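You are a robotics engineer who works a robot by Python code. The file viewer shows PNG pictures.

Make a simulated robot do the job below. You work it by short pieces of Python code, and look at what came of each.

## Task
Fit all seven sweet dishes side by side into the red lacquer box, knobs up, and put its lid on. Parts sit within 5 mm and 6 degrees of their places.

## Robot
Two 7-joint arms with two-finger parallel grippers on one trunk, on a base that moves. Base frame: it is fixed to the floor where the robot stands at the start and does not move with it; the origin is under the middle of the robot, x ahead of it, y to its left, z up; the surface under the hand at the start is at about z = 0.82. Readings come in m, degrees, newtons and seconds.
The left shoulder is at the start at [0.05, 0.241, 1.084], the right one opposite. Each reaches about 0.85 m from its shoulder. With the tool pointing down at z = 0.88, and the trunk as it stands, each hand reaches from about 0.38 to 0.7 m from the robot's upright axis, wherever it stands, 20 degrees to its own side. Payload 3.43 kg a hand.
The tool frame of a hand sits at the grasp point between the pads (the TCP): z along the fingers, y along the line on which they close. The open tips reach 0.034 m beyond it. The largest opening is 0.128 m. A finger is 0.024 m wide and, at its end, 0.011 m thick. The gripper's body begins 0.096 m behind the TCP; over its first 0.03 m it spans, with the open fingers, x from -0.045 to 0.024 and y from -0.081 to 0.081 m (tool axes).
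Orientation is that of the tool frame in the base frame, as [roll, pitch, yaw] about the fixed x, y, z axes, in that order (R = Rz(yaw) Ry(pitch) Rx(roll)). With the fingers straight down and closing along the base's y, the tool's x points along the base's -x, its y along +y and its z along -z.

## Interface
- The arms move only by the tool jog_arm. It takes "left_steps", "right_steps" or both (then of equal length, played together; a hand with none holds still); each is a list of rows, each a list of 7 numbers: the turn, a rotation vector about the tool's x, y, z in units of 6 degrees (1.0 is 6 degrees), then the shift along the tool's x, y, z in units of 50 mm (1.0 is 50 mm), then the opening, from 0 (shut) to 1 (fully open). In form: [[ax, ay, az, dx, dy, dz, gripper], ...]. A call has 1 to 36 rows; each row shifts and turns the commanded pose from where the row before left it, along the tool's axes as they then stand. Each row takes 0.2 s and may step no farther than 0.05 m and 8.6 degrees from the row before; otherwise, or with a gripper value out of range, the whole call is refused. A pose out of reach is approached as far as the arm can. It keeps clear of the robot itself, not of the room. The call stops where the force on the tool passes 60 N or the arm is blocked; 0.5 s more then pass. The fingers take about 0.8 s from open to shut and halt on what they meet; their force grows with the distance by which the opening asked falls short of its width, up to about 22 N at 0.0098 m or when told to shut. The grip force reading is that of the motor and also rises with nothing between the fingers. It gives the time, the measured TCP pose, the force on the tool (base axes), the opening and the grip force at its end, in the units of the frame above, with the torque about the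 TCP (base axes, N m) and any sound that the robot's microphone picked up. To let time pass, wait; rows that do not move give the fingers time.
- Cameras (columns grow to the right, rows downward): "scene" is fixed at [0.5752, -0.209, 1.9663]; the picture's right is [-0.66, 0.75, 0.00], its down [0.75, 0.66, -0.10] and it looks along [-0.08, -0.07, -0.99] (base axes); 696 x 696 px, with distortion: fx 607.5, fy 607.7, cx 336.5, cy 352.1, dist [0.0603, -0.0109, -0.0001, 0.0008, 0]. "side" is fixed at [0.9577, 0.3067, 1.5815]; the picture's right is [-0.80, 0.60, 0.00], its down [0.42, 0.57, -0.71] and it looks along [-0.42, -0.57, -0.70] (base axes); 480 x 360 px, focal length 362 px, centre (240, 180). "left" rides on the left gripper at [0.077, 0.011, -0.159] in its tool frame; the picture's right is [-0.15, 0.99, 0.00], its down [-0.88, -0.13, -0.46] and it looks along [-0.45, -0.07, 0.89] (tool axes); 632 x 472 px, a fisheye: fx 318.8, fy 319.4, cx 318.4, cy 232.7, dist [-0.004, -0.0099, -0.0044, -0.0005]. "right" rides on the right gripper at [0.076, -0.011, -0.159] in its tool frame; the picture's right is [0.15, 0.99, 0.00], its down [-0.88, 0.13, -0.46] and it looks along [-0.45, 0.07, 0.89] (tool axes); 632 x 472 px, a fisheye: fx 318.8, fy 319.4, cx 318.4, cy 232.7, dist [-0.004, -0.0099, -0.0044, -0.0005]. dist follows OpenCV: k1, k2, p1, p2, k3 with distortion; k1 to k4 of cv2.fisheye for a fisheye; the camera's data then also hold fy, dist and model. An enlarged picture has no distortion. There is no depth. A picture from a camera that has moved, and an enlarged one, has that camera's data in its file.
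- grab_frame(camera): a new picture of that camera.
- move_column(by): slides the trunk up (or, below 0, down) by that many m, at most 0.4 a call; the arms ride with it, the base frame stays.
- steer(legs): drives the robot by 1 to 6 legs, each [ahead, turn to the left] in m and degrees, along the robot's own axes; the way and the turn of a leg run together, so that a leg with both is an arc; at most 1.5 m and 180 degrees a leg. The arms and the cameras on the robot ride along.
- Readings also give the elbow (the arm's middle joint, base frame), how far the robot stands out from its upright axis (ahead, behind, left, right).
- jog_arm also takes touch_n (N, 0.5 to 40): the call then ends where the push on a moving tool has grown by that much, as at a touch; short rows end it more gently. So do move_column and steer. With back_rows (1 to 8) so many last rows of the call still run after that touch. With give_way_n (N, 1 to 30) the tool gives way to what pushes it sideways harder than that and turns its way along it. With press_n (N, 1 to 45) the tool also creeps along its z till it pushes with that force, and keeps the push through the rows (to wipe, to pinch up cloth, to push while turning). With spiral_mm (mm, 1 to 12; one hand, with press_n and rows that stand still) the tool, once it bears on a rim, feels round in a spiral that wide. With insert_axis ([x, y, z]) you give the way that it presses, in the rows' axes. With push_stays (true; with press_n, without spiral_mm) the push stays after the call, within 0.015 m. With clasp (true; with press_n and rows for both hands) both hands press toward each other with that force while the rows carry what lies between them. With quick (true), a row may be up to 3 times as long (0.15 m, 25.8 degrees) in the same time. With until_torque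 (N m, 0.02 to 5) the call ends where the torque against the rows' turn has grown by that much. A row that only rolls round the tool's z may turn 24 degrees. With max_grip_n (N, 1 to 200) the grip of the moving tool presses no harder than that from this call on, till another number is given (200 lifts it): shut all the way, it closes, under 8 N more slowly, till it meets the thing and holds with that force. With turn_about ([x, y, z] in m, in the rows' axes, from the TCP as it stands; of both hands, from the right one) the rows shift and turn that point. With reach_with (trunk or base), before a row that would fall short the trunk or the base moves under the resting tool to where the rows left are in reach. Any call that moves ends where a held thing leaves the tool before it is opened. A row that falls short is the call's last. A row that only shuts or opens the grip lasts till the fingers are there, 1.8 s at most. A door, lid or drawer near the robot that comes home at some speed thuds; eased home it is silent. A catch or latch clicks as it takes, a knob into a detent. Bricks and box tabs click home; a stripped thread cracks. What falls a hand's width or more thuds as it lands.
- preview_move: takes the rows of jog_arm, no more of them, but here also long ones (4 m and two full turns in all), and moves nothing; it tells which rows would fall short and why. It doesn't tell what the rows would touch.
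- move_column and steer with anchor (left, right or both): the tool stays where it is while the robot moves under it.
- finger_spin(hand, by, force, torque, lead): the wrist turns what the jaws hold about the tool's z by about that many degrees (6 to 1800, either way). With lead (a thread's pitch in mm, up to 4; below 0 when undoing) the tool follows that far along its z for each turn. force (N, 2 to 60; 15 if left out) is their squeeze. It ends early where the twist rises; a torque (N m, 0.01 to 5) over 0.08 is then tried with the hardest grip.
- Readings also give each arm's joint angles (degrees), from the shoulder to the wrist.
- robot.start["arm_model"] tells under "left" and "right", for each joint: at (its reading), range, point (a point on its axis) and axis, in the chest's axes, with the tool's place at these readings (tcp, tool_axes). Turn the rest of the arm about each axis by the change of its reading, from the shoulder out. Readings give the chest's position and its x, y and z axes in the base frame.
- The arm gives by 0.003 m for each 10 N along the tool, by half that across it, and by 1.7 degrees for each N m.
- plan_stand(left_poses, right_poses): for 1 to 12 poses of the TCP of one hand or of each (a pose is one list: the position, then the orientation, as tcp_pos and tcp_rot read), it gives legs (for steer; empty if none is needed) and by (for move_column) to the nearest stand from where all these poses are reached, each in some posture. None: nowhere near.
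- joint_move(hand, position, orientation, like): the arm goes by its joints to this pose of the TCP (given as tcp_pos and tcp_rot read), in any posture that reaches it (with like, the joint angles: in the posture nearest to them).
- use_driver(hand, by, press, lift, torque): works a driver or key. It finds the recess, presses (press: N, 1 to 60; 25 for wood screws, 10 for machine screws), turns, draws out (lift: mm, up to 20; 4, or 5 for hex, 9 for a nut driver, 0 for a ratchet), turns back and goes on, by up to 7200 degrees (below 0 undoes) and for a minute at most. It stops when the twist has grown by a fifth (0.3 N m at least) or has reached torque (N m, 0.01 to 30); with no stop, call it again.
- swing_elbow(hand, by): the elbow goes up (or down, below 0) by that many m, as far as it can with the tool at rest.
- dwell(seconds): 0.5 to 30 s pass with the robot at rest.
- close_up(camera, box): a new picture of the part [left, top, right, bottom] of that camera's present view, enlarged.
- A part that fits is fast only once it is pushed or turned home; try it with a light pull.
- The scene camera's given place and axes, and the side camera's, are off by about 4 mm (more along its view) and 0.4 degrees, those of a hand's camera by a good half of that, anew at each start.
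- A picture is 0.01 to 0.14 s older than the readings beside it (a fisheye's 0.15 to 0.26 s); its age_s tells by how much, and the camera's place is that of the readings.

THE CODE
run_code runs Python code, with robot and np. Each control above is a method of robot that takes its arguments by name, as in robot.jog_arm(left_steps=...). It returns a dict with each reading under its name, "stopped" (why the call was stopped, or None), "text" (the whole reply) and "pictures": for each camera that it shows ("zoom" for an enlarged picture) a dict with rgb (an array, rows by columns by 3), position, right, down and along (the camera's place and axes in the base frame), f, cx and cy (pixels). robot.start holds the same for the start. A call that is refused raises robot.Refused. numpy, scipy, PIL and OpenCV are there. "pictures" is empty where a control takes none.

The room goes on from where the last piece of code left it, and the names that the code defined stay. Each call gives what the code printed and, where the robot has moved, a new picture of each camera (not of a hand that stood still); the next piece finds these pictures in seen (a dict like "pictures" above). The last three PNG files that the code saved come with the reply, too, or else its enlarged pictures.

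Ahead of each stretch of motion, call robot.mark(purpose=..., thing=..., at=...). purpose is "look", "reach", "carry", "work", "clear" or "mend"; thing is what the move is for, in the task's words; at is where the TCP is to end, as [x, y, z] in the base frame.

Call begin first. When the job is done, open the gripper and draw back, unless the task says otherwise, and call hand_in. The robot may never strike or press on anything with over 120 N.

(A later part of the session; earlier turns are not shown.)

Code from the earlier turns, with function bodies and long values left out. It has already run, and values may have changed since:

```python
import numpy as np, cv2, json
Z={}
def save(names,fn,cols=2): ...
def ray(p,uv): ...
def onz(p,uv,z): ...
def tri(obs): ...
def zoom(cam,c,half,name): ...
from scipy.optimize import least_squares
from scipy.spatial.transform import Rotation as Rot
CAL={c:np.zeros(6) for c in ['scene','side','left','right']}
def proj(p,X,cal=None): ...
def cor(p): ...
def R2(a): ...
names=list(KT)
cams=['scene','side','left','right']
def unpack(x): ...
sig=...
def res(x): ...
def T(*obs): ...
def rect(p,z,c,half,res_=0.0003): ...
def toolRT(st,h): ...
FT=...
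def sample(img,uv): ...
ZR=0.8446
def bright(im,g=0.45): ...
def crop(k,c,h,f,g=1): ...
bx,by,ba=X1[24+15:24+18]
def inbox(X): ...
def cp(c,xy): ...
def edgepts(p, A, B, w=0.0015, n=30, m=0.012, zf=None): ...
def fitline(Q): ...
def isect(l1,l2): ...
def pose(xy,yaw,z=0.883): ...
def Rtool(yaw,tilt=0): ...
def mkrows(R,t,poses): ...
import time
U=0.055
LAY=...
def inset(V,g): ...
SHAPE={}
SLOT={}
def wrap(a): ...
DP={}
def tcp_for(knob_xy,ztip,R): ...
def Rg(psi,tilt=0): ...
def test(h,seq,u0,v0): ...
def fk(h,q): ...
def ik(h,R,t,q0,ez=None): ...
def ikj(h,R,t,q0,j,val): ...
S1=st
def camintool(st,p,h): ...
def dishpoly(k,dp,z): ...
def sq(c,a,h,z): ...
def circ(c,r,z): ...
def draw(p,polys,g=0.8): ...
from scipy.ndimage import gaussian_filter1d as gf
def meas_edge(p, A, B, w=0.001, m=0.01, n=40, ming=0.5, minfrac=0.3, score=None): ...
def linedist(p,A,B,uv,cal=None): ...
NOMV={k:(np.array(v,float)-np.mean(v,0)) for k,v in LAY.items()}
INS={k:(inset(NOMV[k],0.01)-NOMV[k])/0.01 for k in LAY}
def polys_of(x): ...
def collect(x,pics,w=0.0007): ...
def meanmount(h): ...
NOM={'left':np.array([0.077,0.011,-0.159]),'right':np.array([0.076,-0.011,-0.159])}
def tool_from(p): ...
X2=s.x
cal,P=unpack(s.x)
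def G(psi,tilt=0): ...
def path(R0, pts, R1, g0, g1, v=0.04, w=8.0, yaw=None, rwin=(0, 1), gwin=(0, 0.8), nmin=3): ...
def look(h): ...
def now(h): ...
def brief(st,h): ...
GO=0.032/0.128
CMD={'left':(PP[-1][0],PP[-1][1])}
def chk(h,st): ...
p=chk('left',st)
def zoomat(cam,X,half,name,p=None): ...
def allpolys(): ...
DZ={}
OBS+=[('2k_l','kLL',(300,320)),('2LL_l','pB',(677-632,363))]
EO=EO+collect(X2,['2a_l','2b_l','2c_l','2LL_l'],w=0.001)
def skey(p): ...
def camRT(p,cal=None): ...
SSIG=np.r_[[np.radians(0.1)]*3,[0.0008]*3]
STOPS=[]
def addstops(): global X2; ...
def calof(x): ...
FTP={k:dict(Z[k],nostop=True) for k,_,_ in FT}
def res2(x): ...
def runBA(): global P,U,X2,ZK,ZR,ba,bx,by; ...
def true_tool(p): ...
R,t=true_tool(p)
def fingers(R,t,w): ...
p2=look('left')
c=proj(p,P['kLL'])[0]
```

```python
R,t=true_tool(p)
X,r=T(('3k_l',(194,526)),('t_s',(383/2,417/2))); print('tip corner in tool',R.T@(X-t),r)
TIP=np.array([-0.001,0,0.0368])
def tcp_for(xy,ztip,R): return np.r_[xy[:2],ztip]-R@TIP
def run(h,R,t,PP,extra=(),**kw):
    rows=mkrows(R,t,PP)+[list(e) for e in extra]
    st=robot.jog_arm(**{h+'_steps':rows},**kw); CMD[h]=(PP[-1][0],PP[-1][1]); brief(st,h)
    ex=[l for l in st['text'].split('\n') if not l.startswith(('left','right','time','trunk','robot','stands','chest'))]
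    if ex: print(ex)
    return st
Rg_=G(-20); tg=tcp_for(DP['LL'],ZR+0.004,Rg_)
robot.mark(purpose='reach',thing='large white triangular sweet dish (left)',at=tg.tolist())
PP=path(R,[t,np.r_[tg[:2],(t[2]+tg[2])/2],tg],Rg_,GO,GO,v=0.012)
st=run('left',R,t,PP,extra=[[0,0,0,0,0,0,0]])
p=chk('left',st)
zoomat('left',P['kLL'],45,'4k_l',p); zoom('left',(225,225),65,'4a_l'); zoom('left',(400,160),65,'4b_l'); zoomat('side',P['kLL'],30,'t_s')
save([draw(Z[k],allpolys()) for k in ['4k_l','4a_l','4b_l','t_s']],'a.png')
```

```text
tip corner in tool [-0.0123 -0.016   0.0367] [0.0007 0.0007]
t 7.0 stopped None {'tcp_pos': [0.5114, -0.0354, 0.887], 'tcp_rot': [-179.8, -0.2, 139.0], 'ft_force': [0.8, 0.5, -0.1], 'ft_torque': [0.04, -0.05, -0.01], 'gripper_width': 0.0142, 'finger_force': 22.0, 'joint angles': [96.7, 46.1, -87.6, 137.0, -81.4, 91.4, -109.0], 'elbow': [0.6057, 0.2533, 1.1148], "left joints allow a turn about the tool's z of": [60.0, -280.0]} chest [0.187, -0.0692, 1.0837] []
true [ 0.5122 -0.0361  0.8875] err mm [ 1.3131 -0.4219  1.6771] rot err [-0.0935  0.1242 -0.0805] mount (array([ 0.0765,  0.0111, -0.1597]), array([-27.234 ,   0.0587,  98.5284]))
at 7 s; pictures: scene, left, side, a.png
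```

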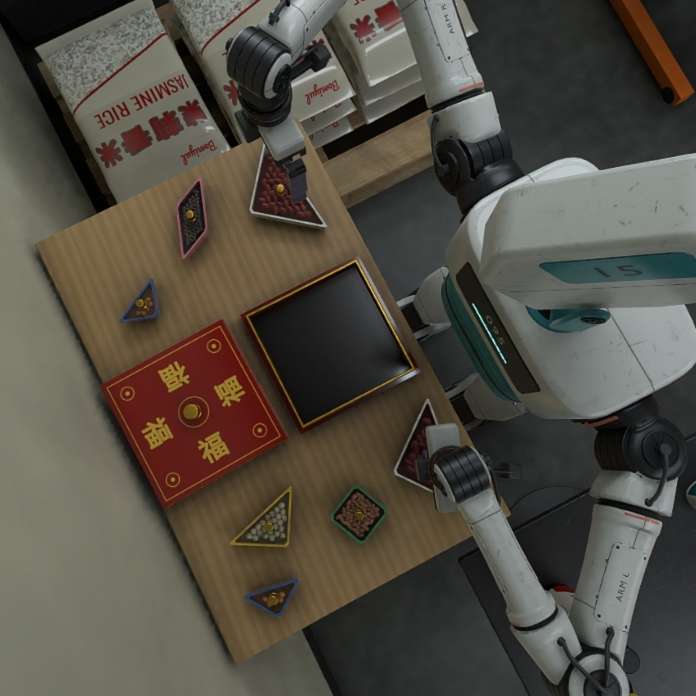

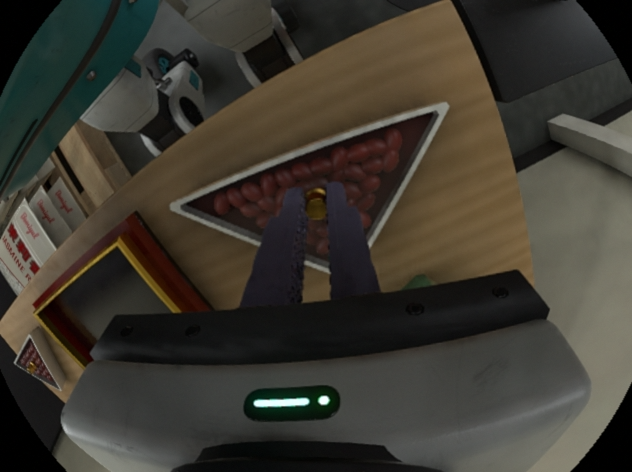

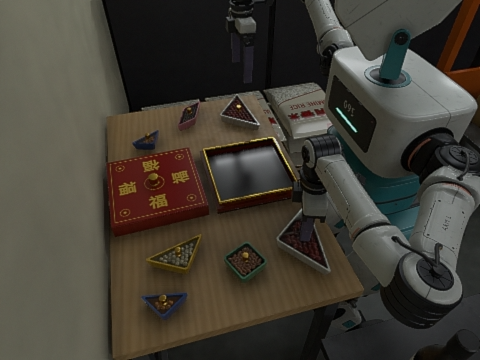

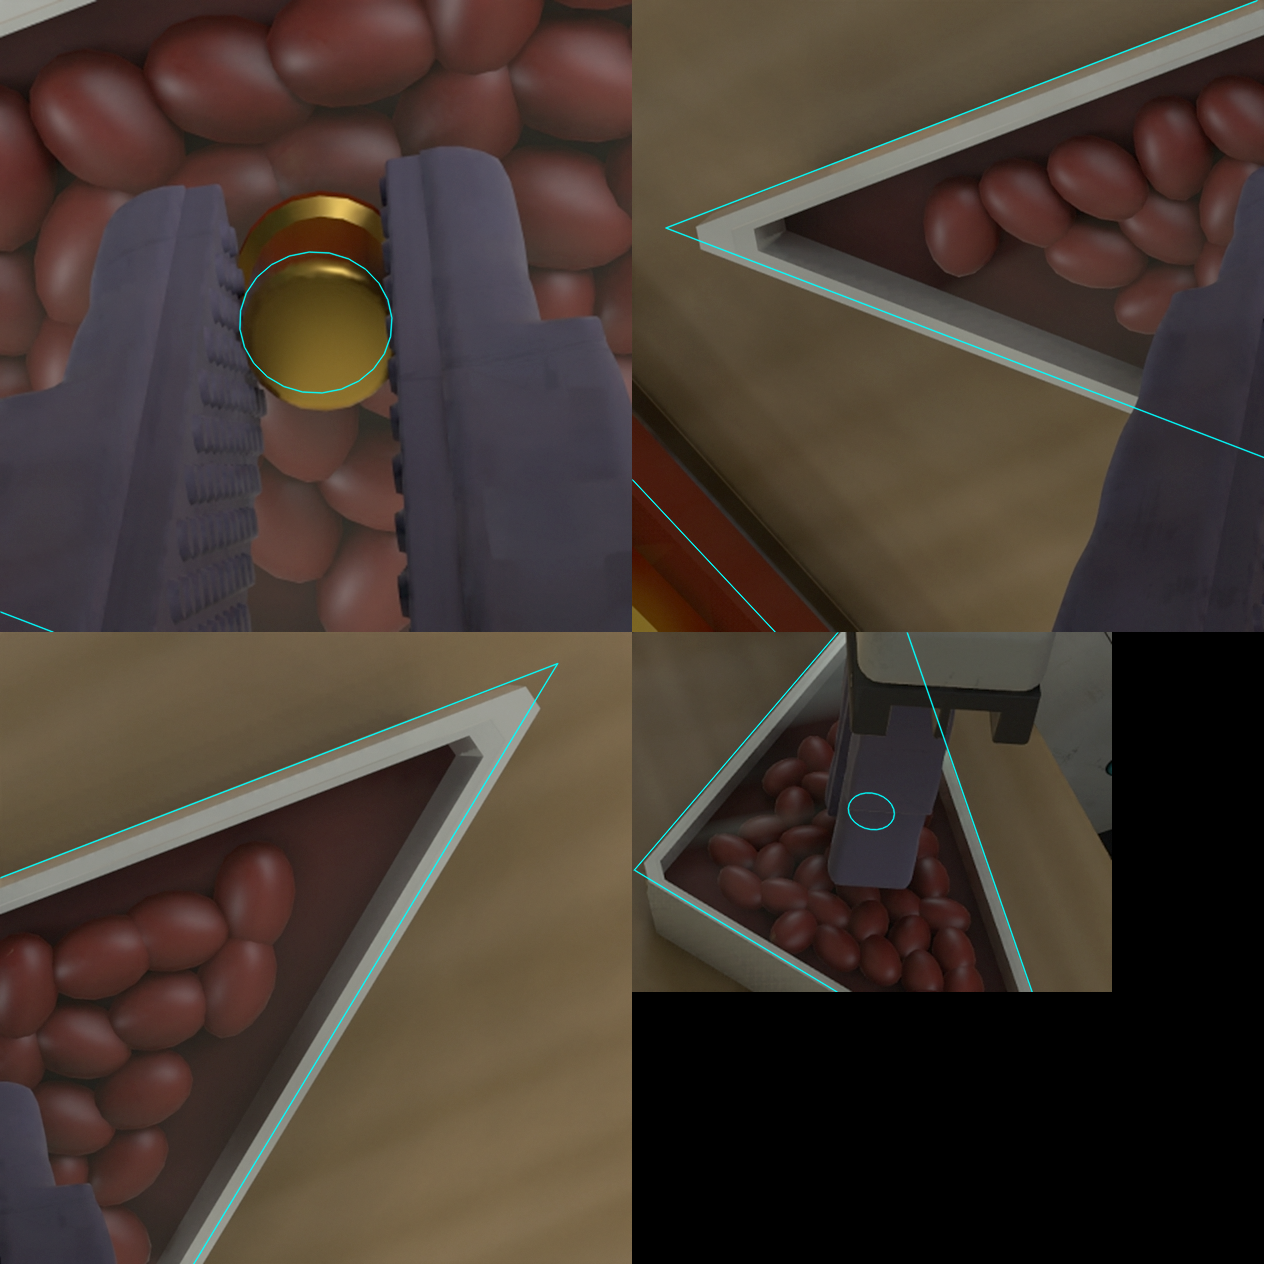

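```python
from scipy.spatial import ConvexHull
# rim width
for k in ['LR','SQ','PA','MT']:
    V=dishpoly(k,DP[k],ZR); W=np.c_[inset(V[:,:2],0.0036),V[:,2]]; o=[]
    for i in range(len(V)):
        r=meas_edge(Z[k],W[i],W[(i+1)%len(V)],w=0.001)
        if r: 
            q=onz(cor(Z[k]),r[0].mean(0),ZR); d=V[(i+1)%len(V)]-V[i]; d/=np.linalg.norm(d); o.append(round(np.cross(d,q-V[i])[2]*1000,2))
    print(k,o)
def hull(Pts): return ConvexHull(Pts).equations
def occluded(o,Q,hulls):
    out=np.zeros(len(Q),bool)
    for E in hulls:
        a=E[:,:3]@o+E[:,3]; b=(Q-o)@E[:,:3].T
        with np.errstate(divide='ignore',invalid='ignore'): tt=-a/b
        t0=np.where(b<0,tt,-9).max(1); t1=np.where(b>0,tt,9).min(1)
        out|=(np.maximum(t0,0)<np.minimum(t1,0.999))
    return out
def handhulls(R,t,w):
    B=lambda xs,ys,zs:hull(np.array([t+R@np.array([x,y,z]) for x in xs for y in ys for z in zs]))
    return [B((-.015,.014),(s_*(w/2-.001),s_*(w/2+.02)),(-.1,.037)) for s_ in (-1,1)]+[B((-.045,.024),(-.083,.083),(-.15,-.093))]
def Rz(a): return Rot.from_euler('z',a,degrees=True).as_matrix()
RIMW=0.0036
def model_edges(k):
    # (loop in the thing's frame, sign of the brightness step going outward or 0)
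    if k=='box':
        y=X2[24:]; return [(sq((0,0),0,y[18],0),1),(sq((0,0),0,y[38],0),-1),(sq((0,0),0,y[20],y[21]-y[19]),0)]
    if k=='lid': return LIDE
    V=SHAPE[k]; z=np.zeros(len(V)); return [(np.c_[V,z],0),(np.c_[inset(V,RIMW),z],0)]
def body_hull(k,R,t):
    if k=='box':
        out=[]
        for a in range(4):
            out.append(hull(np.array([t+R@Rz(90*a)@np.array([x,y,z]) for x,z in [(.1125,-.0005),(.1143,-.0005),(.116,-.004),(.111,-.004),(.116,-.03),(.111,-.03)] for y in (-.114,.114)])))
        return out
    if k=='lid': return [hull(np.r_[sq((0,0),0,.124,-.001),sq((0,0),0,.124,-.04)]@R.T+t)]
    V=SHAPE[k]; n=len(V); return [hull(np.r_[np.c_[inset(V,.0002),[-.0005]*n],np.c_[inset(V,.0025),[-.026]*n]]@R.T+t),hull(np.r_[circ((0,0),.009,0)[::3],circ((0,0),.008,.018)[::3]]@R.T+t)]
W_={k:(Rz(DP[k][2]),np.r_[DP[k][:2],ZR]) for k in DP}; W_['box']=(Rz(ba),np.r_[bx,by,X2[24+19]])
W_['lid']=(Rz(X2[24+24]),np.r_[X2[24+22:24+24],X2[24+26]]); LIDE=[(sq((0,0),0,.1245,-.002),0)]
def profiles(p,A,B,hulls,w,sgn,n=36,m=0.008):
    L=np.linalg.norm(B-A); d=(B-A)/L; nrm=np.cross(d,[0,0,1.]); nrm/=np.linalg.norm(nrm)
    R,t=camRT(p); ts=np.arange(m,L-m,0.001); Q=A+ts[:,None]*d
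    H,W=p['rgb'].shape[:2]; uv=proj(p,Q)
    ok=(((Q-t)@R)[:,2]>0.05)&(uv[:,0]>15)&(uv[:,0]<W-15)&(uv[:,1]>15)&(uv[:,1]<H-15)
    if ok.sum()<12: return None
    ok&=~occluded(t,Q,hulls)
    if ok.sum()<12: return None
    ts=ts[ok]; ts=ts[np.unique(np.linspace(0,len(ts)-1,n).astype(int))]; ss=np.arange(-w-.0005,w+.0005+1e-9,0.00005)
    uv=proj(p,(A+ts[:,None,None]*d+ss[None,:,None]*nrm).reshape(-1,3)).reshape(len(ts),-1,2)
    if 'blur2' not in p: p['blur2']=cv2.GaussianBlur(255*(p['rgb'].astype(np.float32)/255)**0.7,(0,0),0.8)
    D=gf(sample(p['blur2'],uv),3,axis=1,order=1,mode='nearest')[:,10:-10]
    return dict(A=A,d=d,n=nrm,ts=ts,ss=ss[10:-10],D=D,sgn=sgn,len=ok.sum()*0.001)
def linescore(pr,off):
    j=np.clip(np.round((off-pr['ss'][0])/0.00005).astype(int),0,len(pr['ss'])-1)
    D=pr['D'][np.arange(len(pr['ts'])),j].mean(-2); g=np.linalg.norm(D,axis=-1)
    return g*(D.sum(-1)*pr['sgn']>0) if pr['sgn'] else g
def all_profiles(pics,things,w,HH):
    hs=list(HH)
    for k in W_: hs+=body_hull(k,*W_[k])
    out=[]
    for p in pics:
        for k in things:
            R,t=W_[k]
            for V,sg in model_edges(k):
                for i in range(len(V)):
                    a,b=V[i],V[(i+1)%len(V)]; pr=profiles(p,R@a+t,R@b+t,hs,w,sg)
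                    if pr: pr.update(p=p,k=k,a=a,b=b); out.append(pr)
    return out
def coarse(prs,c,rng=0.0035,yaws=(0,)):
    g=np.arange(-rng,rng+1e-9,0.0002); Gd=np.array([(x,y,a) for x in g for y in g for a in yaws]); S=np.zeros(len(Gd))
    for pr in prs:
        q=dict(pr,D=gf(pr['D'],5,axis=1)); Q=pr['A']+pr['ts'][:,None]*pr['d']-c; lever=-Q[:,1]*pr['n'][0]+Q[:,0]*pr['n'][1]
        S+=np.sqrt(linescore(q,(Gd[:,:2]@pr['n'][:2])[:,None]+np.radians(Gd[:,2:3])*lever))*np.sqrt(pr['len'])
    return Gd[S.argmax()]
def bestline(pr,w):
    g=np.arange(-w,w+1e-9,0.00005); e=np.array([(a,b) for a in g for b in g if abs(a-b)<=0.0001+0.012*np.ptp(pr['ts'])]); f=(pr['ts']-pr['ts'][0])/np.ptp(pr['ts'])
    S=linescore(pr,e[:,:1]*(1-f)+e[:,1:]*f); i=S.argmax()
    if S[i]<0.25 or np.abs(e[i]).max()>w-0.00004: return None
    return proj(pr['p'],pr['A']+pr['ts'][[0,-1],None]*pr['d']+e[i][:,None]*pr['n'])
def refine(pics,things,free,HH,stop=None,ws=(0.0008,0.0005),verbose=True):
    # free: {thing: sigmas (rx,ry,rz deg; x,y,z m)}; stop: key of the hand camera's stop to be located
    fk_=list(free); W0={k:W_[k] for k in fk_}; x=np.r_[np.zeros(6*len(fk_)),CAL.get(stop,np.zeros(6))/SS2 if stop else []]
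    def apply(x):
        for i,k in enumerate(fk_):
            v=x[6*i:6*i+6]*free[k]; W_[k]=(Rot.from_rotvec(v[:3],degrees=True).as_matrix()@W0[k][0],W0[k][1]+v[3:])
        if stop: CAL[stop]=x[-6:]*SS2
    for w in ws:
        E=[(pr,bestline(pr,w)) for pr in all_profiles(pics,things,w,HH)]; E=[e for e in E if e[1] is not None]
        def f(x):
            apply(x); r=[x*0.7]
            for pr,uv in E: R,t=W_[pr['k']]; r.append(linedist(pr['p'],R@pr['a']+t,R@pr['b']+t,uv)/0.6)
            return np.concatenate(r)
        s=least_squares(f,x,loss='soft_l1',diff_step=None,max_nfev=40); x=s.x; apply(x)
    if verbose: print('edges',{k:sum(e[0]['k']==k for e in E) for k in things},'median px',round(np.median(np.abs(s.fun[len(x):]))*0.6,2), 'stop',(np.degrees(CAL[stop][:3]).round(2),(CAL[stop][3:]*1000).round(1)) if stop else '')
SS2=np.r_[[np.radians(0.15)]*3,[0.0012]*3]
FLAT=np.array([1e-3,1e-3,3,.004,.004,1e-6]); HELD=np.array([.7,.7,3,.004,.004,.002])
def cam_coarse(pics,things,HH):
    k=skey(pics[0]); d=coarse(all_profiles(pics,things,0.0055,HH),np.zeros(3)); camRT(pics[0])
    c=CAL.get(k,np.zeros(6)).copy(); c[3:]-=pics[0]['_R'].T@np.r_[d[:2],0]; CAL[k]=c; return d
def thing_coarse(pics,k,HH,rng=0.003,yr=2):
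    R,t=W_[k]; d=coarse(all_profiles(pics,[k],rng*1.5+0.002*yr,HH),t,rng,np.arange(-yr,yr+.01,0.25)); W_[k]=(Rz(d[2])@R,t+np.r_[d[:2],0]); return d
def wpolys(ks=None):
    out=[]
    for k in ks or W_:
        R,t=W_[k]; E=model_edges(k); out+=[V@R.T+t for V,_ in (E[::2])]
        if k in SHAPE: out.append(circ((0,0),.007,ZK-ZR)@R.T+t)
    return out
def rel(k):
    Rb,tb=W_['box']; R,t=W_[k]; d=Rb.T@(t-tb); d[:2]-=SLOT.get(k,0)
    return (d*1000).round(2),Rot.from_matrix(Rb.T@R).as_euler('xyz',degrees=True).round(2)
zoom('left',(120,280),80,'4c_l'); hp=[Z[k] for k in ['4a_l','4b_l','4c_l']]; zoomat('scene',P['kLL'],60,'t'); zoomat('side',P['kLL'],50,'t_s')
HH=handhulls(*true_tool(p),0.014)
t0=time.time(); print(cam_coarse(hp,['LL','box'],HH)); HH=handhulls(*true_tool(p),0.014)
refine(hp+[Z['t'],Z['t_s']],['LL','box'],{'LL':FLAT},HH,skey(p)); print(time.time()-t0)
R,t=true_tool(p); print('tool err',(t-CMD['left'][1])*1000,'dish moved',(W_['LL'][1][:2]-DP['LL'][:2])*1000,rel('LL'),'dish in tool',R.T@(W_['LL'][1]-t))
save([draw(Z[k],wpolys()) for k in ['4k_l','4a_l','4b_l','4c_l']],'a.png')
```

```text
LR [np.float64(3.72), np.float64(3.63), np.float64(3.69)]
SQ [np.float64(3.8), np.float64(3.75), np.float64(3.54), np.float64(3.6)]
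PA [np.float64(3.64), np.float64(3.67), np.float64(3.62), np.float64(3.63)]
MT [np.float64(3.69), np.float64(3.55), np.float64(3.72)]
[ 0.0013 -0.0007  0.    ]
edges {'LL': 22, 'box': 7} median px 0.13 stop (array([0.14, 0.11, 0.04]), array([ 0.1, -1. ,  0.3]))
0.6580758094787598
tool err [0.8914 0.7853 0.7752] dish moved [0.8081 0.9273] (array([ 10.7 , 271.99,  -8.02]), array([ 0.  , -0.  , -7.96])) dish in tool [-0.001   0.0001  0.0416]
at 7 s; pictures: a.png
```

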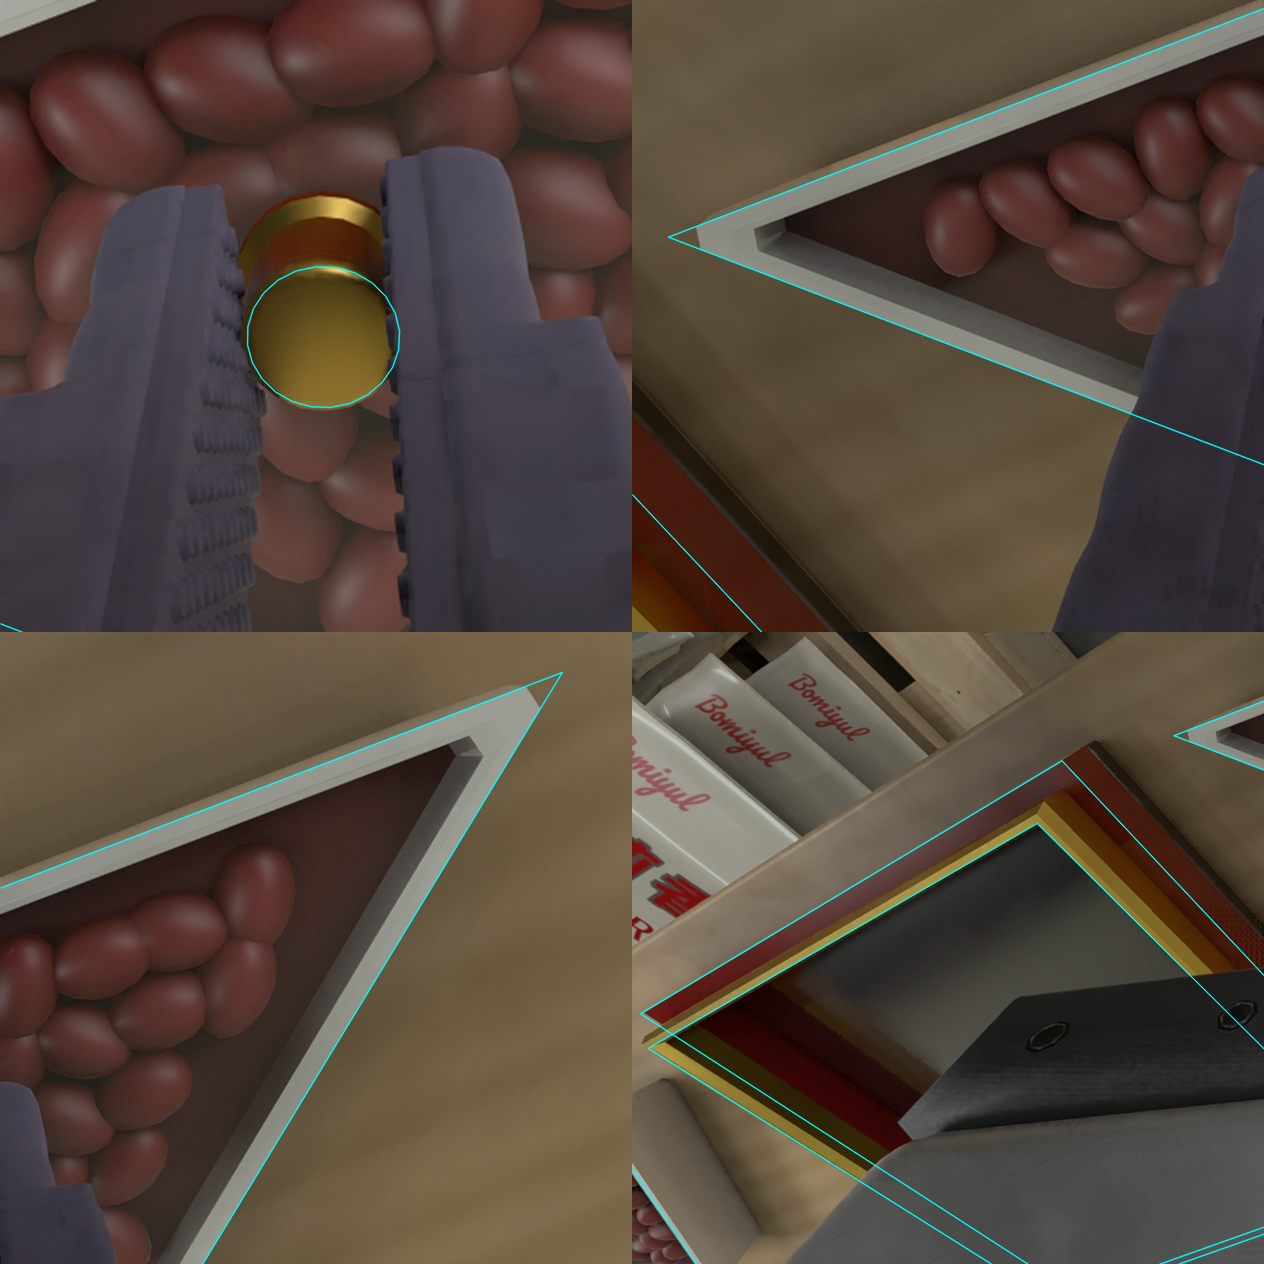

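```python
def intool(k,R,t): return R.T@W_[k][0],R.T@(W_[k][1]-t)
def tool_for(HT,Rd,td): R=Rd@HT[0].T; return R,td-R@HT[1]
def goal(k,dz,off=(0,0),da=0):
    Rb,tb=W_['box']; return Rz(da)@Rb,tb+Rb@np.r_[SLOT.get(k,np.zeros(2))+off,dz]
def clearance(k,HT,R0,t0,PP):
    V=SHAPE[k] if k in SHAPE else sq((0,0),0,.125,0)[:,:2]; hgt=.026 if k in SHAPE else .04
    pts=np.array([np.r_[(V[i]+(V[(i+1)%len(V)]-V[i])*a)*b,-hgt] for i in range(len(V)) for a in np.linspace(0,1,25) for b in np.linspace(0.1,1,10)])
    hs=[E for j in W_ if j!=k for E in body_hull(j,*W_[j])]; out=[]; prev=(pts@HT[0].T+HT[1])@R0.T+t0
    for R,t,_ in PP:
        Q=(pts@HT[0].T+HT[1])@R.T+t; QQ=np.r_[Q,(Q+prev)/2]; prev=Q
        out.append(round(1000*min((QQ@E[:,:3].T+E[:,3]).max(1).min() for E in hs)))
    return out
LOG=[]
LAST={'left':st,'right':S1}
def run(h,R,t,PP,extra=(),**kw):
    rows=mkrows(R,t,PP)+[list(e) for e in extra]
    st=robot.jog_arm(**{h+'_steps':rows},**kw); CMD[h]=(PP[-1][0],PP[-1][1]); brief(st,h)
    print('start reading-true mm',((np.array(LAST[h][h+'_tcp_pos'])-t)*1000).round(1)); LAST['left']=LAST['right']=st
    ex=[l for l in st['text'].split('\n') if not l.startswith(('left','right','time','trunk','robot','stands','chest'))]
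    if ex: print(ex)
    return st
def plan_carry(h,k,R,t,yaw=None,off=(0,0),lift=0.075,hover=0.034,v=0.036,rwin=(0.15,0.92)):
    global HT
    HT=intool(k,R,t); R1,t1=tool_for(HT,*goal(k,hover,off)); top=t[2]+lift
    if yaw is None: yaw=-rel(k)[1][2]
    PP=path(R,[t,t+[0,0,0.02],np.r_[t[:2],top],np.r_[t1[:2],top],t1],R1,0,0,v=v,yaw=yaw,rwin=rwin)
    print(len(PP),'rows; clearance',clearance(k,HT,R,t,PP),robot.preview_move(**{h+'_steps':mkrows(R,t,PP+[(R1,t1-[0,0,hover+.003],0)])})['text']); return PP
def tiles(h,tag='h'):
    return [zoom(h,c,hf,tag+str(i)) for i,(c,hf) in enumerate([((205,215),85),((430,215),85),((245,95),85),((395,95),85),((318,200),60),((90,200),85),((545,200),85)])]
def fixedpics(X,hs=(60,45)):
    return [zoomat('scene',X,hs[0],'t'),zoomat('side',X,hs[1],'t_s')]
def measure_held(h,k,others,w=0.014,docoarse=True):
    p=look(h); hp=tiles(h); R,t=true_tool(p); W_[k]=(R@HT[0],t+R@HT[1]); HH=handhulls(R,t,w)
    if docoarse: print('coarse',cam_coarse(hp,others,HH))
    refine(hp,others,{},HH,skey(p),verbose=False); R,t=true_tool(p); W_[k]=(R@HT[0],t+R@HT[1]); HH=handhulls(R,t,w)
    print('predicted',rel(k),'slip coarse',thing_coarse(hp,k,HH,rng=0.0014,yr=1.5))
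    refine(hp+fixedpics(W_[k][1]),others+[k],{k:HELD},HH,skey(p)); R,t=true_tool(p)
    print('measured',rel(k),'tool err',((t-CMD[h][1])*1000).round(2),Rot.from_matrix(R@CMD[h][0].T).as_rotvec(degrees=True).round(2),'in tool',intool(k,R,t)[1])
    save([draw(Z[j],wpolys(others+[k])) for j in ['h2','h3','t','h0','h1','t_s']],'a.png',3)
    return R,t
PP=plan_carry('left','LL',R,t)
```

```text
11 rows; clearance [53, 53, 32, 35, 40, 41, 41, 39, 33, 21, 8] every row is in reach
at 7 s; pictures: scene, side
```

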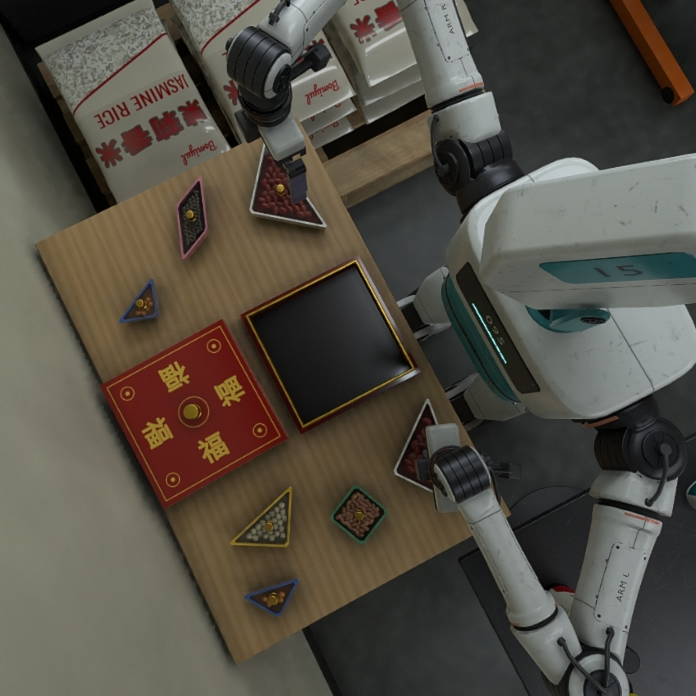

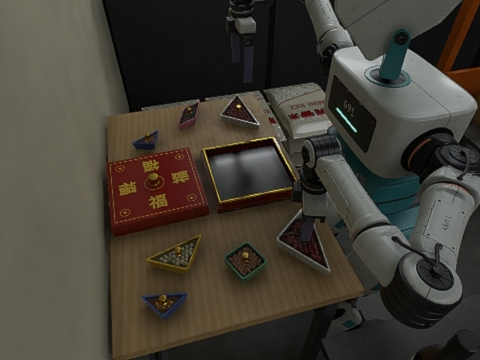

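```python
PP=plan_carry('left','LL',R,t,v=0.03,lift=0.068)
robot.mark(purpose='carry',thing='large white triangular sweet dish (left)',at=tool_for(HT,*goal('LL',-0.002))[1].tolist())
st=run('left',R,t,PP)
R,t=measure_held('left','LL',['box'])
```

```text
13 rows; clearance [53, 53, 40, 27, 31, 33, 34, 34, 33, 31, 27, 18, 8] every row is in reach
t 8.3 stopped stopped in row 5 (left hand): the held thing left the tool; the commanded pose is now the measured one {'tcp_pos': [0.4901, -0.085, 0.9503], 'tcp_rot': [-180.0, 0.1, 140.3], 'ft_force': [0.0, -0.6, -0.4], 'ft_torque': [0.01, -0.01, -0.01], 'gripper_width': 0.0, 'finger_force': 17.3, 'joint angles': [105.8, 33.3, -82.9, 129.3, -69.8, 93.6, -101.2], 'elbow': [0.6175, 0.1868, 1.1614], "left joints allow a turn about the tool's z of": [70.0, -320.0]} chest [0.1868, -0.0716, 1.086] []
start reading-true mm [-0.4 -0.5  0.4]
['stopped in row 5 (left hand): the held thing left the tool; the commanded pose is now the measured one']
coarse [0.0005 0.0027 0.    ]
predicted (array([ 10.41, 213.4 ,  57.17]), array([-0.06, -0.4 , -6.74])) slip coarse [ 0.0012 -0.0014  0.5   ]
edges {'box': 14, 'LL': 5} median px 0.23 stop (array([-0.08, -0.12,  0.06]), array([-1.2,  1.3,  0.6]))
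measured (array([ 11.78, 212.1 ,  57.65]), array([ 0.27,  1.47, -6.36])) tool err [ 86.26 195.5   22.96] [-0.23 -0.29 -6.74] in tool [-0.0026 -0.0006  0.0409]
at 8 s; pictures: scene, left, side
```

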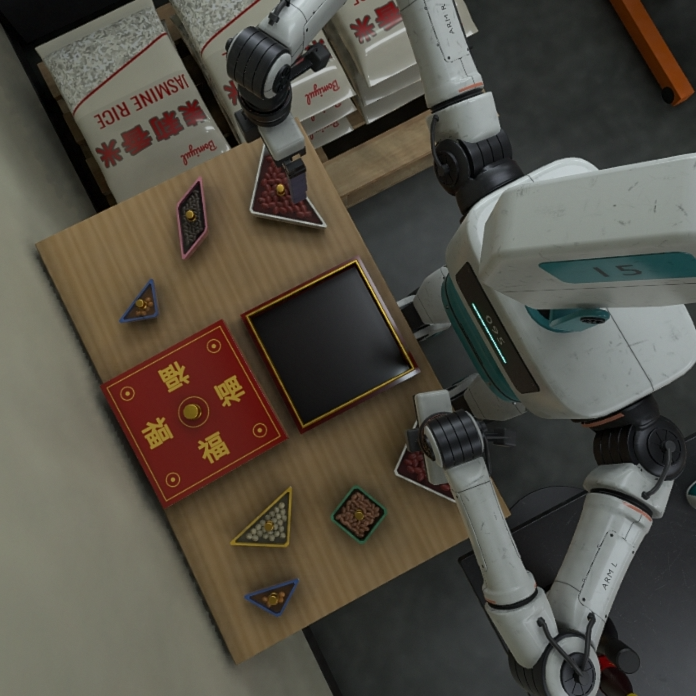

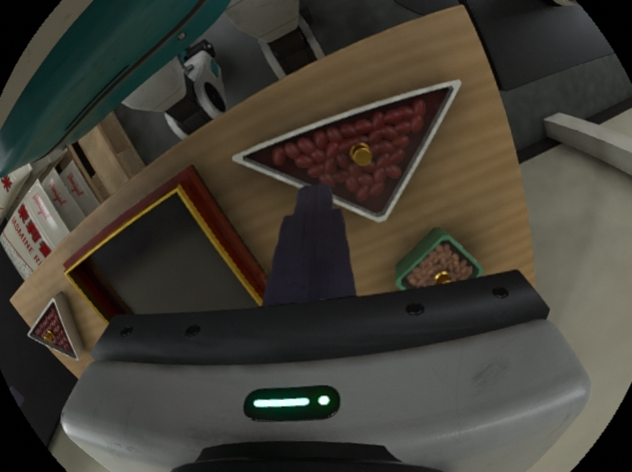

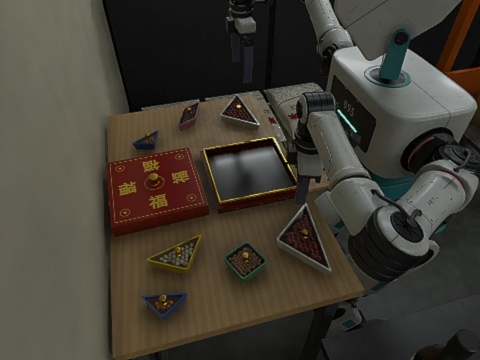

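```python
print(st['text'])
W_['LL']=(Rz(DP['LL'][2]),np.r_[DP['LL'][:2]+[0.0008,0.0009],ZR])
p=look('left'); hp=tiles('left'); R,t=true_tool(p); HH=handhulls(R,t,0)
print(thing_coarse(hp,'LL',HH,rng=0.005,yr=2))
refine(hp+fixedpics(W_['LL'][1]),['box','LL','SQ'],{'LL':FLAT},HH,skey(p)); R,t=true_tool(p)
print('dish moved',(W_['LL'][1][:2]-DP['LL'][:2])*1000,rel('LL'),t)
save([draw(Z[j],wpolys()) for j in ['h2','h3','t','h0','h1','t_s']],'a.png',3)
zoomat('side',t+R@[0,0,0.02],20,'f_s'); zoomat('side',W_['LL'][1]+[0,0,.01],14,'k_s')
pr_=look('right'); zoomat('right',t+R@[0,0,0.02],22,'f_r',pr_); 
save([cv2.resize(draw(Z['f_s'],fingers(R,t,0.001),.5),None,fx=1.5,fy=1.5),cv2.resize(bright(Z['k_s']['rgb'],.7),None,fx=1.5,fy=1.5),draw(Z['f_r'],fingers(R,t,0.001),.6),bright(Z['h4']['rgb'],.6)],'b.png')
```

```text
time: 8.3
left_tcp_pos: [0.4901, -0.085, 0.9503]
left_tcp_rot: [-180.0, 0.1, 140.3]
left_ft_force: [0.0, -0.6, -0.4]
left_ft_torque: [0.01, -0.01, -0.01]
left_gripper_width: 0.0
left_finger_force: 17.3
left_joint angles: [105.8, 33.3, -82.9, 129.3, -69.8, 93.6, -101.2]
left_elbow: [0.6175, 0.1868, 1.1614]
right_tcp_pos: [0.3186, -0.5566, 1.0392]
right_tcp_rot: [-180.0, 0.1, 159.1]
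right_ft_force: [-0.3, 0.6, -0.2]
right_ft_torque: [-0.04, -0.02, -0.02]
right_gripper_width: 0.128
right_finger_force: 0.0
right_joint angles: [18.2, 111.4, 7.2, 117.2, 120.7, -102.5, 28.4]
right_elbow: [0.0283, -0.5783, 1.2033]
left joints allow a turn about the tool's z of: [70.0, -320.0]
trunk travel left (down, up): [-0.257, 0.144]
robot x, y, heading: [0.1885, -0.0703, -20.6]
stands out: [0.375, 0.28, 0.454, 0.6]
chest position: [0.1868, -0.0716, 1.086]
chest axes: [[0.9337, -0.358, 0.0], [0.358, 0.9337, 0.0004], [-0.0001, -0.0004, 1.0]]
stopped in row 5 (left hand): the held thing left the tool; the commanded pose is now the measured one
[-0.    -0.004  1.   ]
edges {'box': 8, 'LL': 14, 'SQ': 6} median px 0.22 stop (array([ 0.05, -0.13,  0.07]), array([-1.2,  1.9,  1. ]))
dish moved [ 1.2638 -2.5942] (array([ 12.39, 268.87,  -8.02]), array([-0.  , -0.  , -6.94])) [ 0.4904 -0.0898  0.9513]
Traceback (most recent call last):
  File "code28", line 10, in <module>
    pr_=look('right'); zoomat('right',t+R@[0,0,0.02],22,'f_r',pr_);
                       ~~~~~~^^^^^^^^^^^^^^^^^^^^^^^^^^^^^^^^^^^^^
  File "code20", line 10, in zoomat
    p=p or (look(cam) if cam in NOM else Z['0'+cam]); return zoom(cam,proj(p,np.array(X))[0],half,name)
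                                                             ~~~~^^^^^^^^^^^^^^^^^^^^^^^^^^^^^^^^^^^^^^
  File "code4", line 7, in zoom
    r=robot.close_up(camera=cam,box=b)
Refused: 658 is not a number from 0 to 632
at 8 s; pictures: none, as the robot has not moved
```

```python
save([draw(Z[j],wpolys()) for j in ['h2','h3','t','h0','h1','t_s']],'a.png',3)
zoom('side',(247,70),20,'fr_s')
Rr,tr=now('right')
save([cv2.resize(draw(Z['f_s'],fingers(R,t,0.001),.5),None,fx=1.5,fy=1.5),cv2.resize(bright(Z['k_s']['rgb'],.7),None,fx=1.5,fy=1.5),cv2.resize(draw(Z['fr_s'],fingers(Rr,tr,0.128),.5),None,fx=1.5,fy=1.5),bright(Z['h4']['rgb'],.6)],'b.png')
```

```text
at 8 s; pictures: b.png
```

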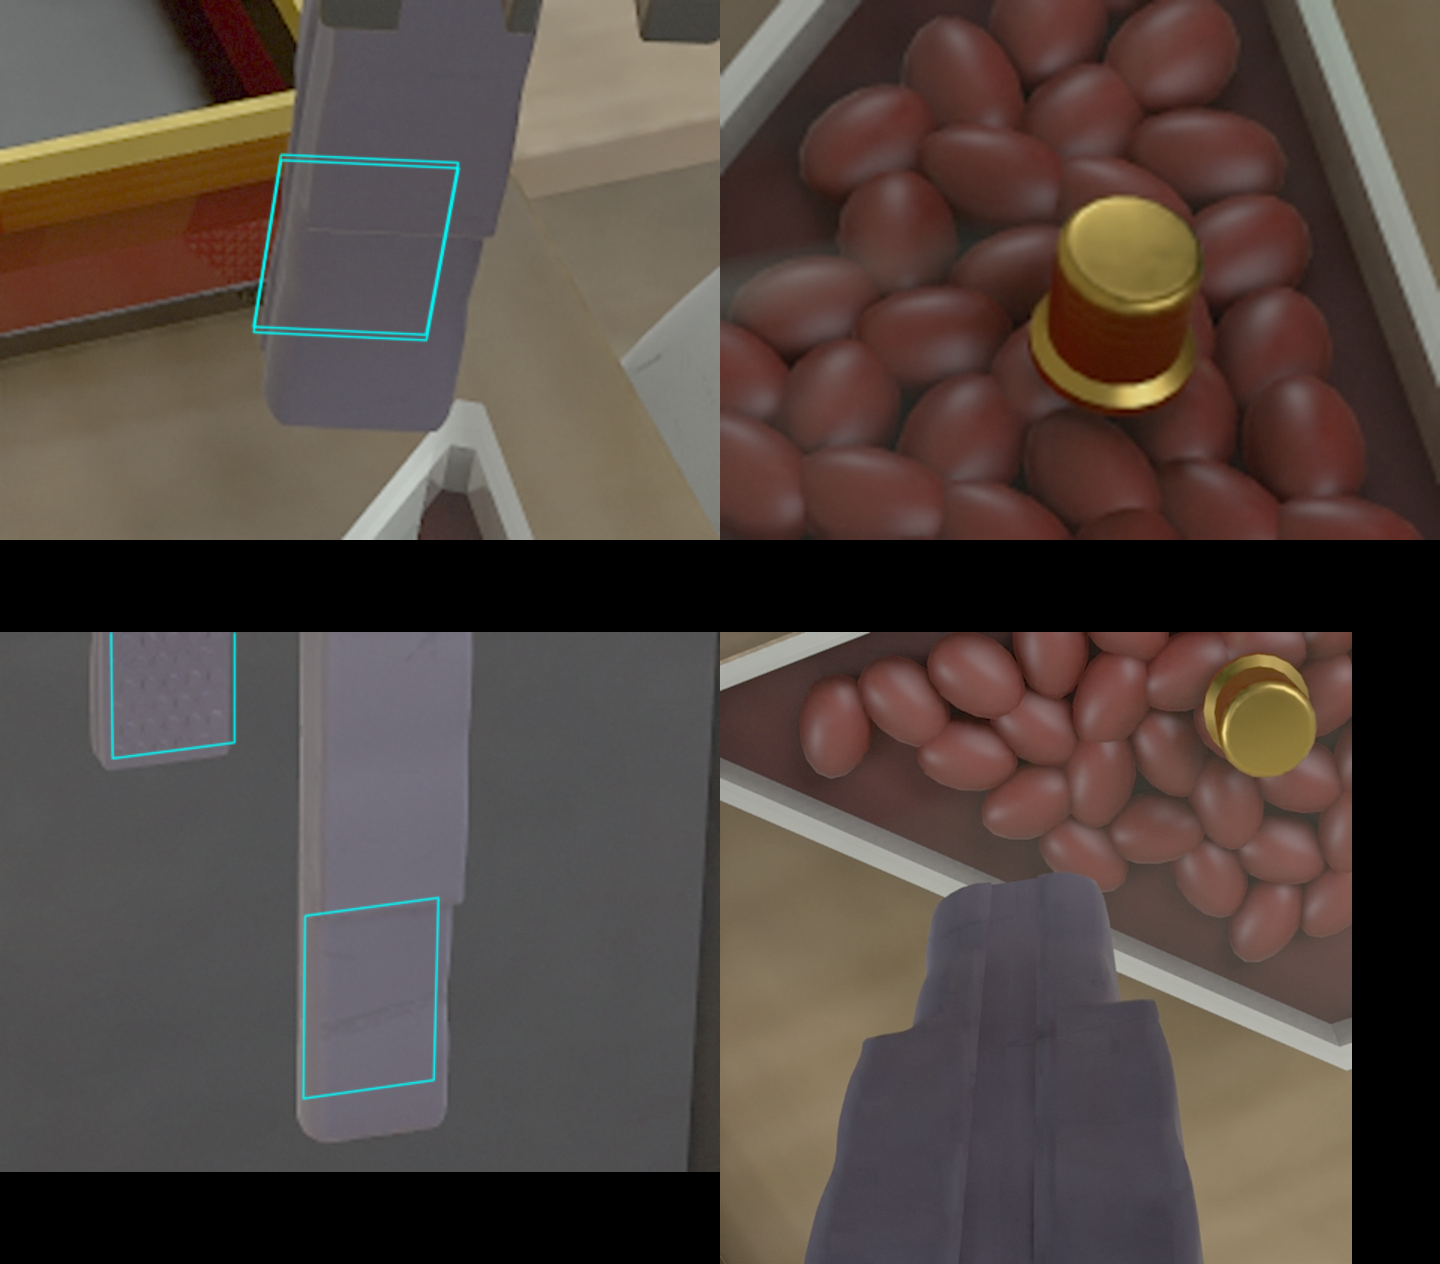

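```python
def locate(h,things,w,free={},X=None,docoarse=True,show=True):
    p=look(h); hp=tiles(h); HH=handhulls(*true_tool(p),w)
    if docoarse: print('coarse',cam_coarse(hp,things,HH)); HH=handhulls(*true_tool(p),w)
    refine(hp+fixedpics(W_[things[0]][1] if X is None else X),things,free,HH,skey(p)); R,t=true_tool(p)
    print('tool err',((t-CMD[h][1])*1000).round(2),Rot.from_matrix(R@CMD[h][0].T).as_rotvec(degrees=True).round(2),things[0],'in tool',intool(things[0],R,t)[1])
    if show: save([draw(Z[j],wpolys(things)) for j in ['h2','h4','t','h0','h1','t_s']],'v.png',3)
    return R,t
Rg_=G(-20); tg=tcp_for(W_['LL'][1],ZR+0.009,Rg_)
robot.mark(purpose='mend',thing='large white triangular sweet dish (left)',at=tcp_for(W_['LL'][1],ZR+0.002,Rg_).tolist())
PP=path(R,[t,tg+[0,0,0.05],tg],Rg_,GO,GO,v=0.02)
st=run('left',R,t,PP)
R,t=locate('left',['LL','box'],0.032)
```

```text
t 10.1 stopped None {'tcp_pos': [0.5126, -0.034, 0.8903], 'tcp_rot': [-179.8, 0.2, 139.3], 'ft_force': [0.4, -0.6, 0.7], 'ft_torque': [0.02, 0.0, -0.01], 'gripper_width': 0.0316, 'finger_force': 0.0, 'joint angles': [97.2, 46.6, -87.4, 137.3, -81.0, 91.4, -108.8], 'elbow': [0.6057, 0.2529, 1.1161], "left joints allow a turn about the tool's z of": [60.0, -280.0]} chest [0.1868, -0.0713, 1.0859] []
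start reading-true mm [-0.3  4.8 -1. ]
coarse [-0.0027  0.0011  0.    ]
edges {'LL': 22, 'box': 0} median px 0.16 stop (array([-0.06,  0.02,  0.03]), array([1.2, 2.1, 1.3]))
tool err [ 1.71  1.94 -0.04] [-0.29 -0.12  0.33] LL in tool [-0.0007 -0.0025  0.0458]
at 10 s; pictures: scene, left, side
```

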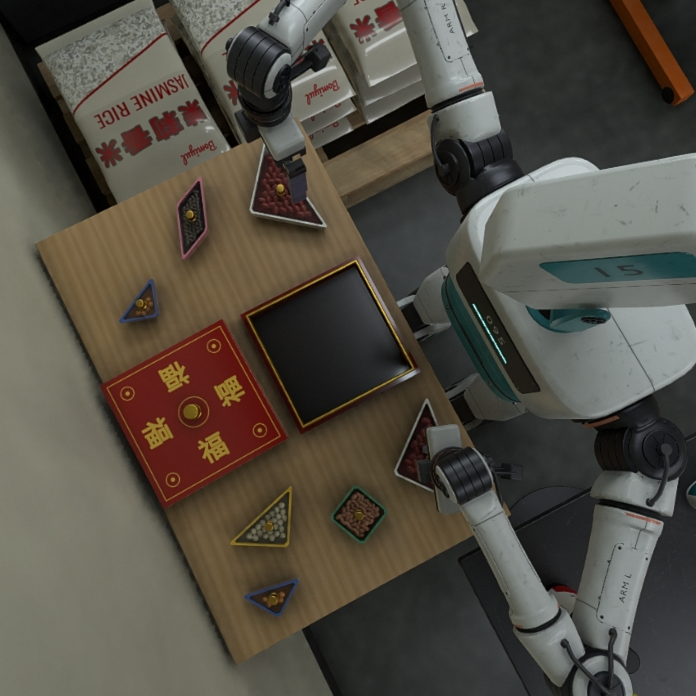

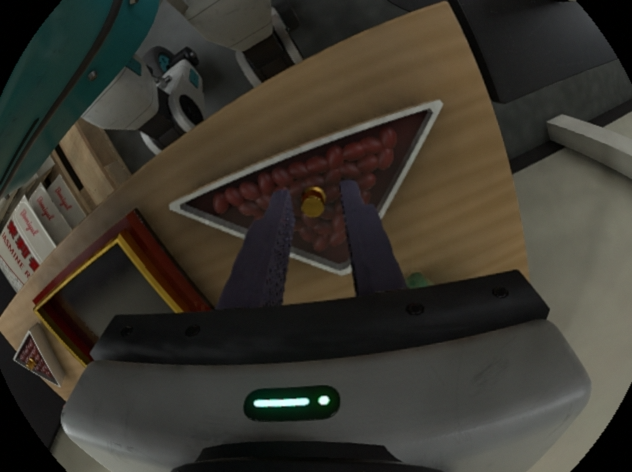

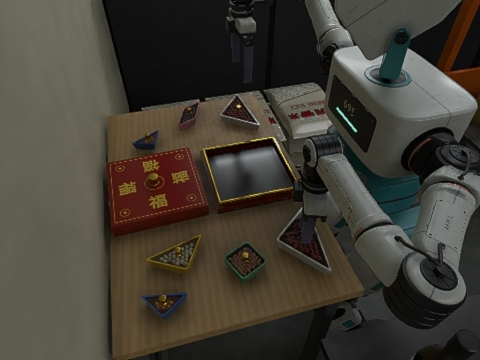

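```python
def show(things,ks=('h2','h4','t','h0','h1','t_s'),fn='v.png'):
    ims=[draw(Z[j],wpolys(things)) for j in ks]; ims=[cv2.resize(i,(632,int(632*i.shape[0]/i.shape[1])),interpolation=cv2.INTER_AREA if i.shape[1]>632 else cv2.INTER_CUBIC) for i in ims]; save(ims,fn,3)
show(['LL','box'],('h5','h4','t','h0','h3','t_s'))
```

```text
at 10 s; pictures: v.png
```

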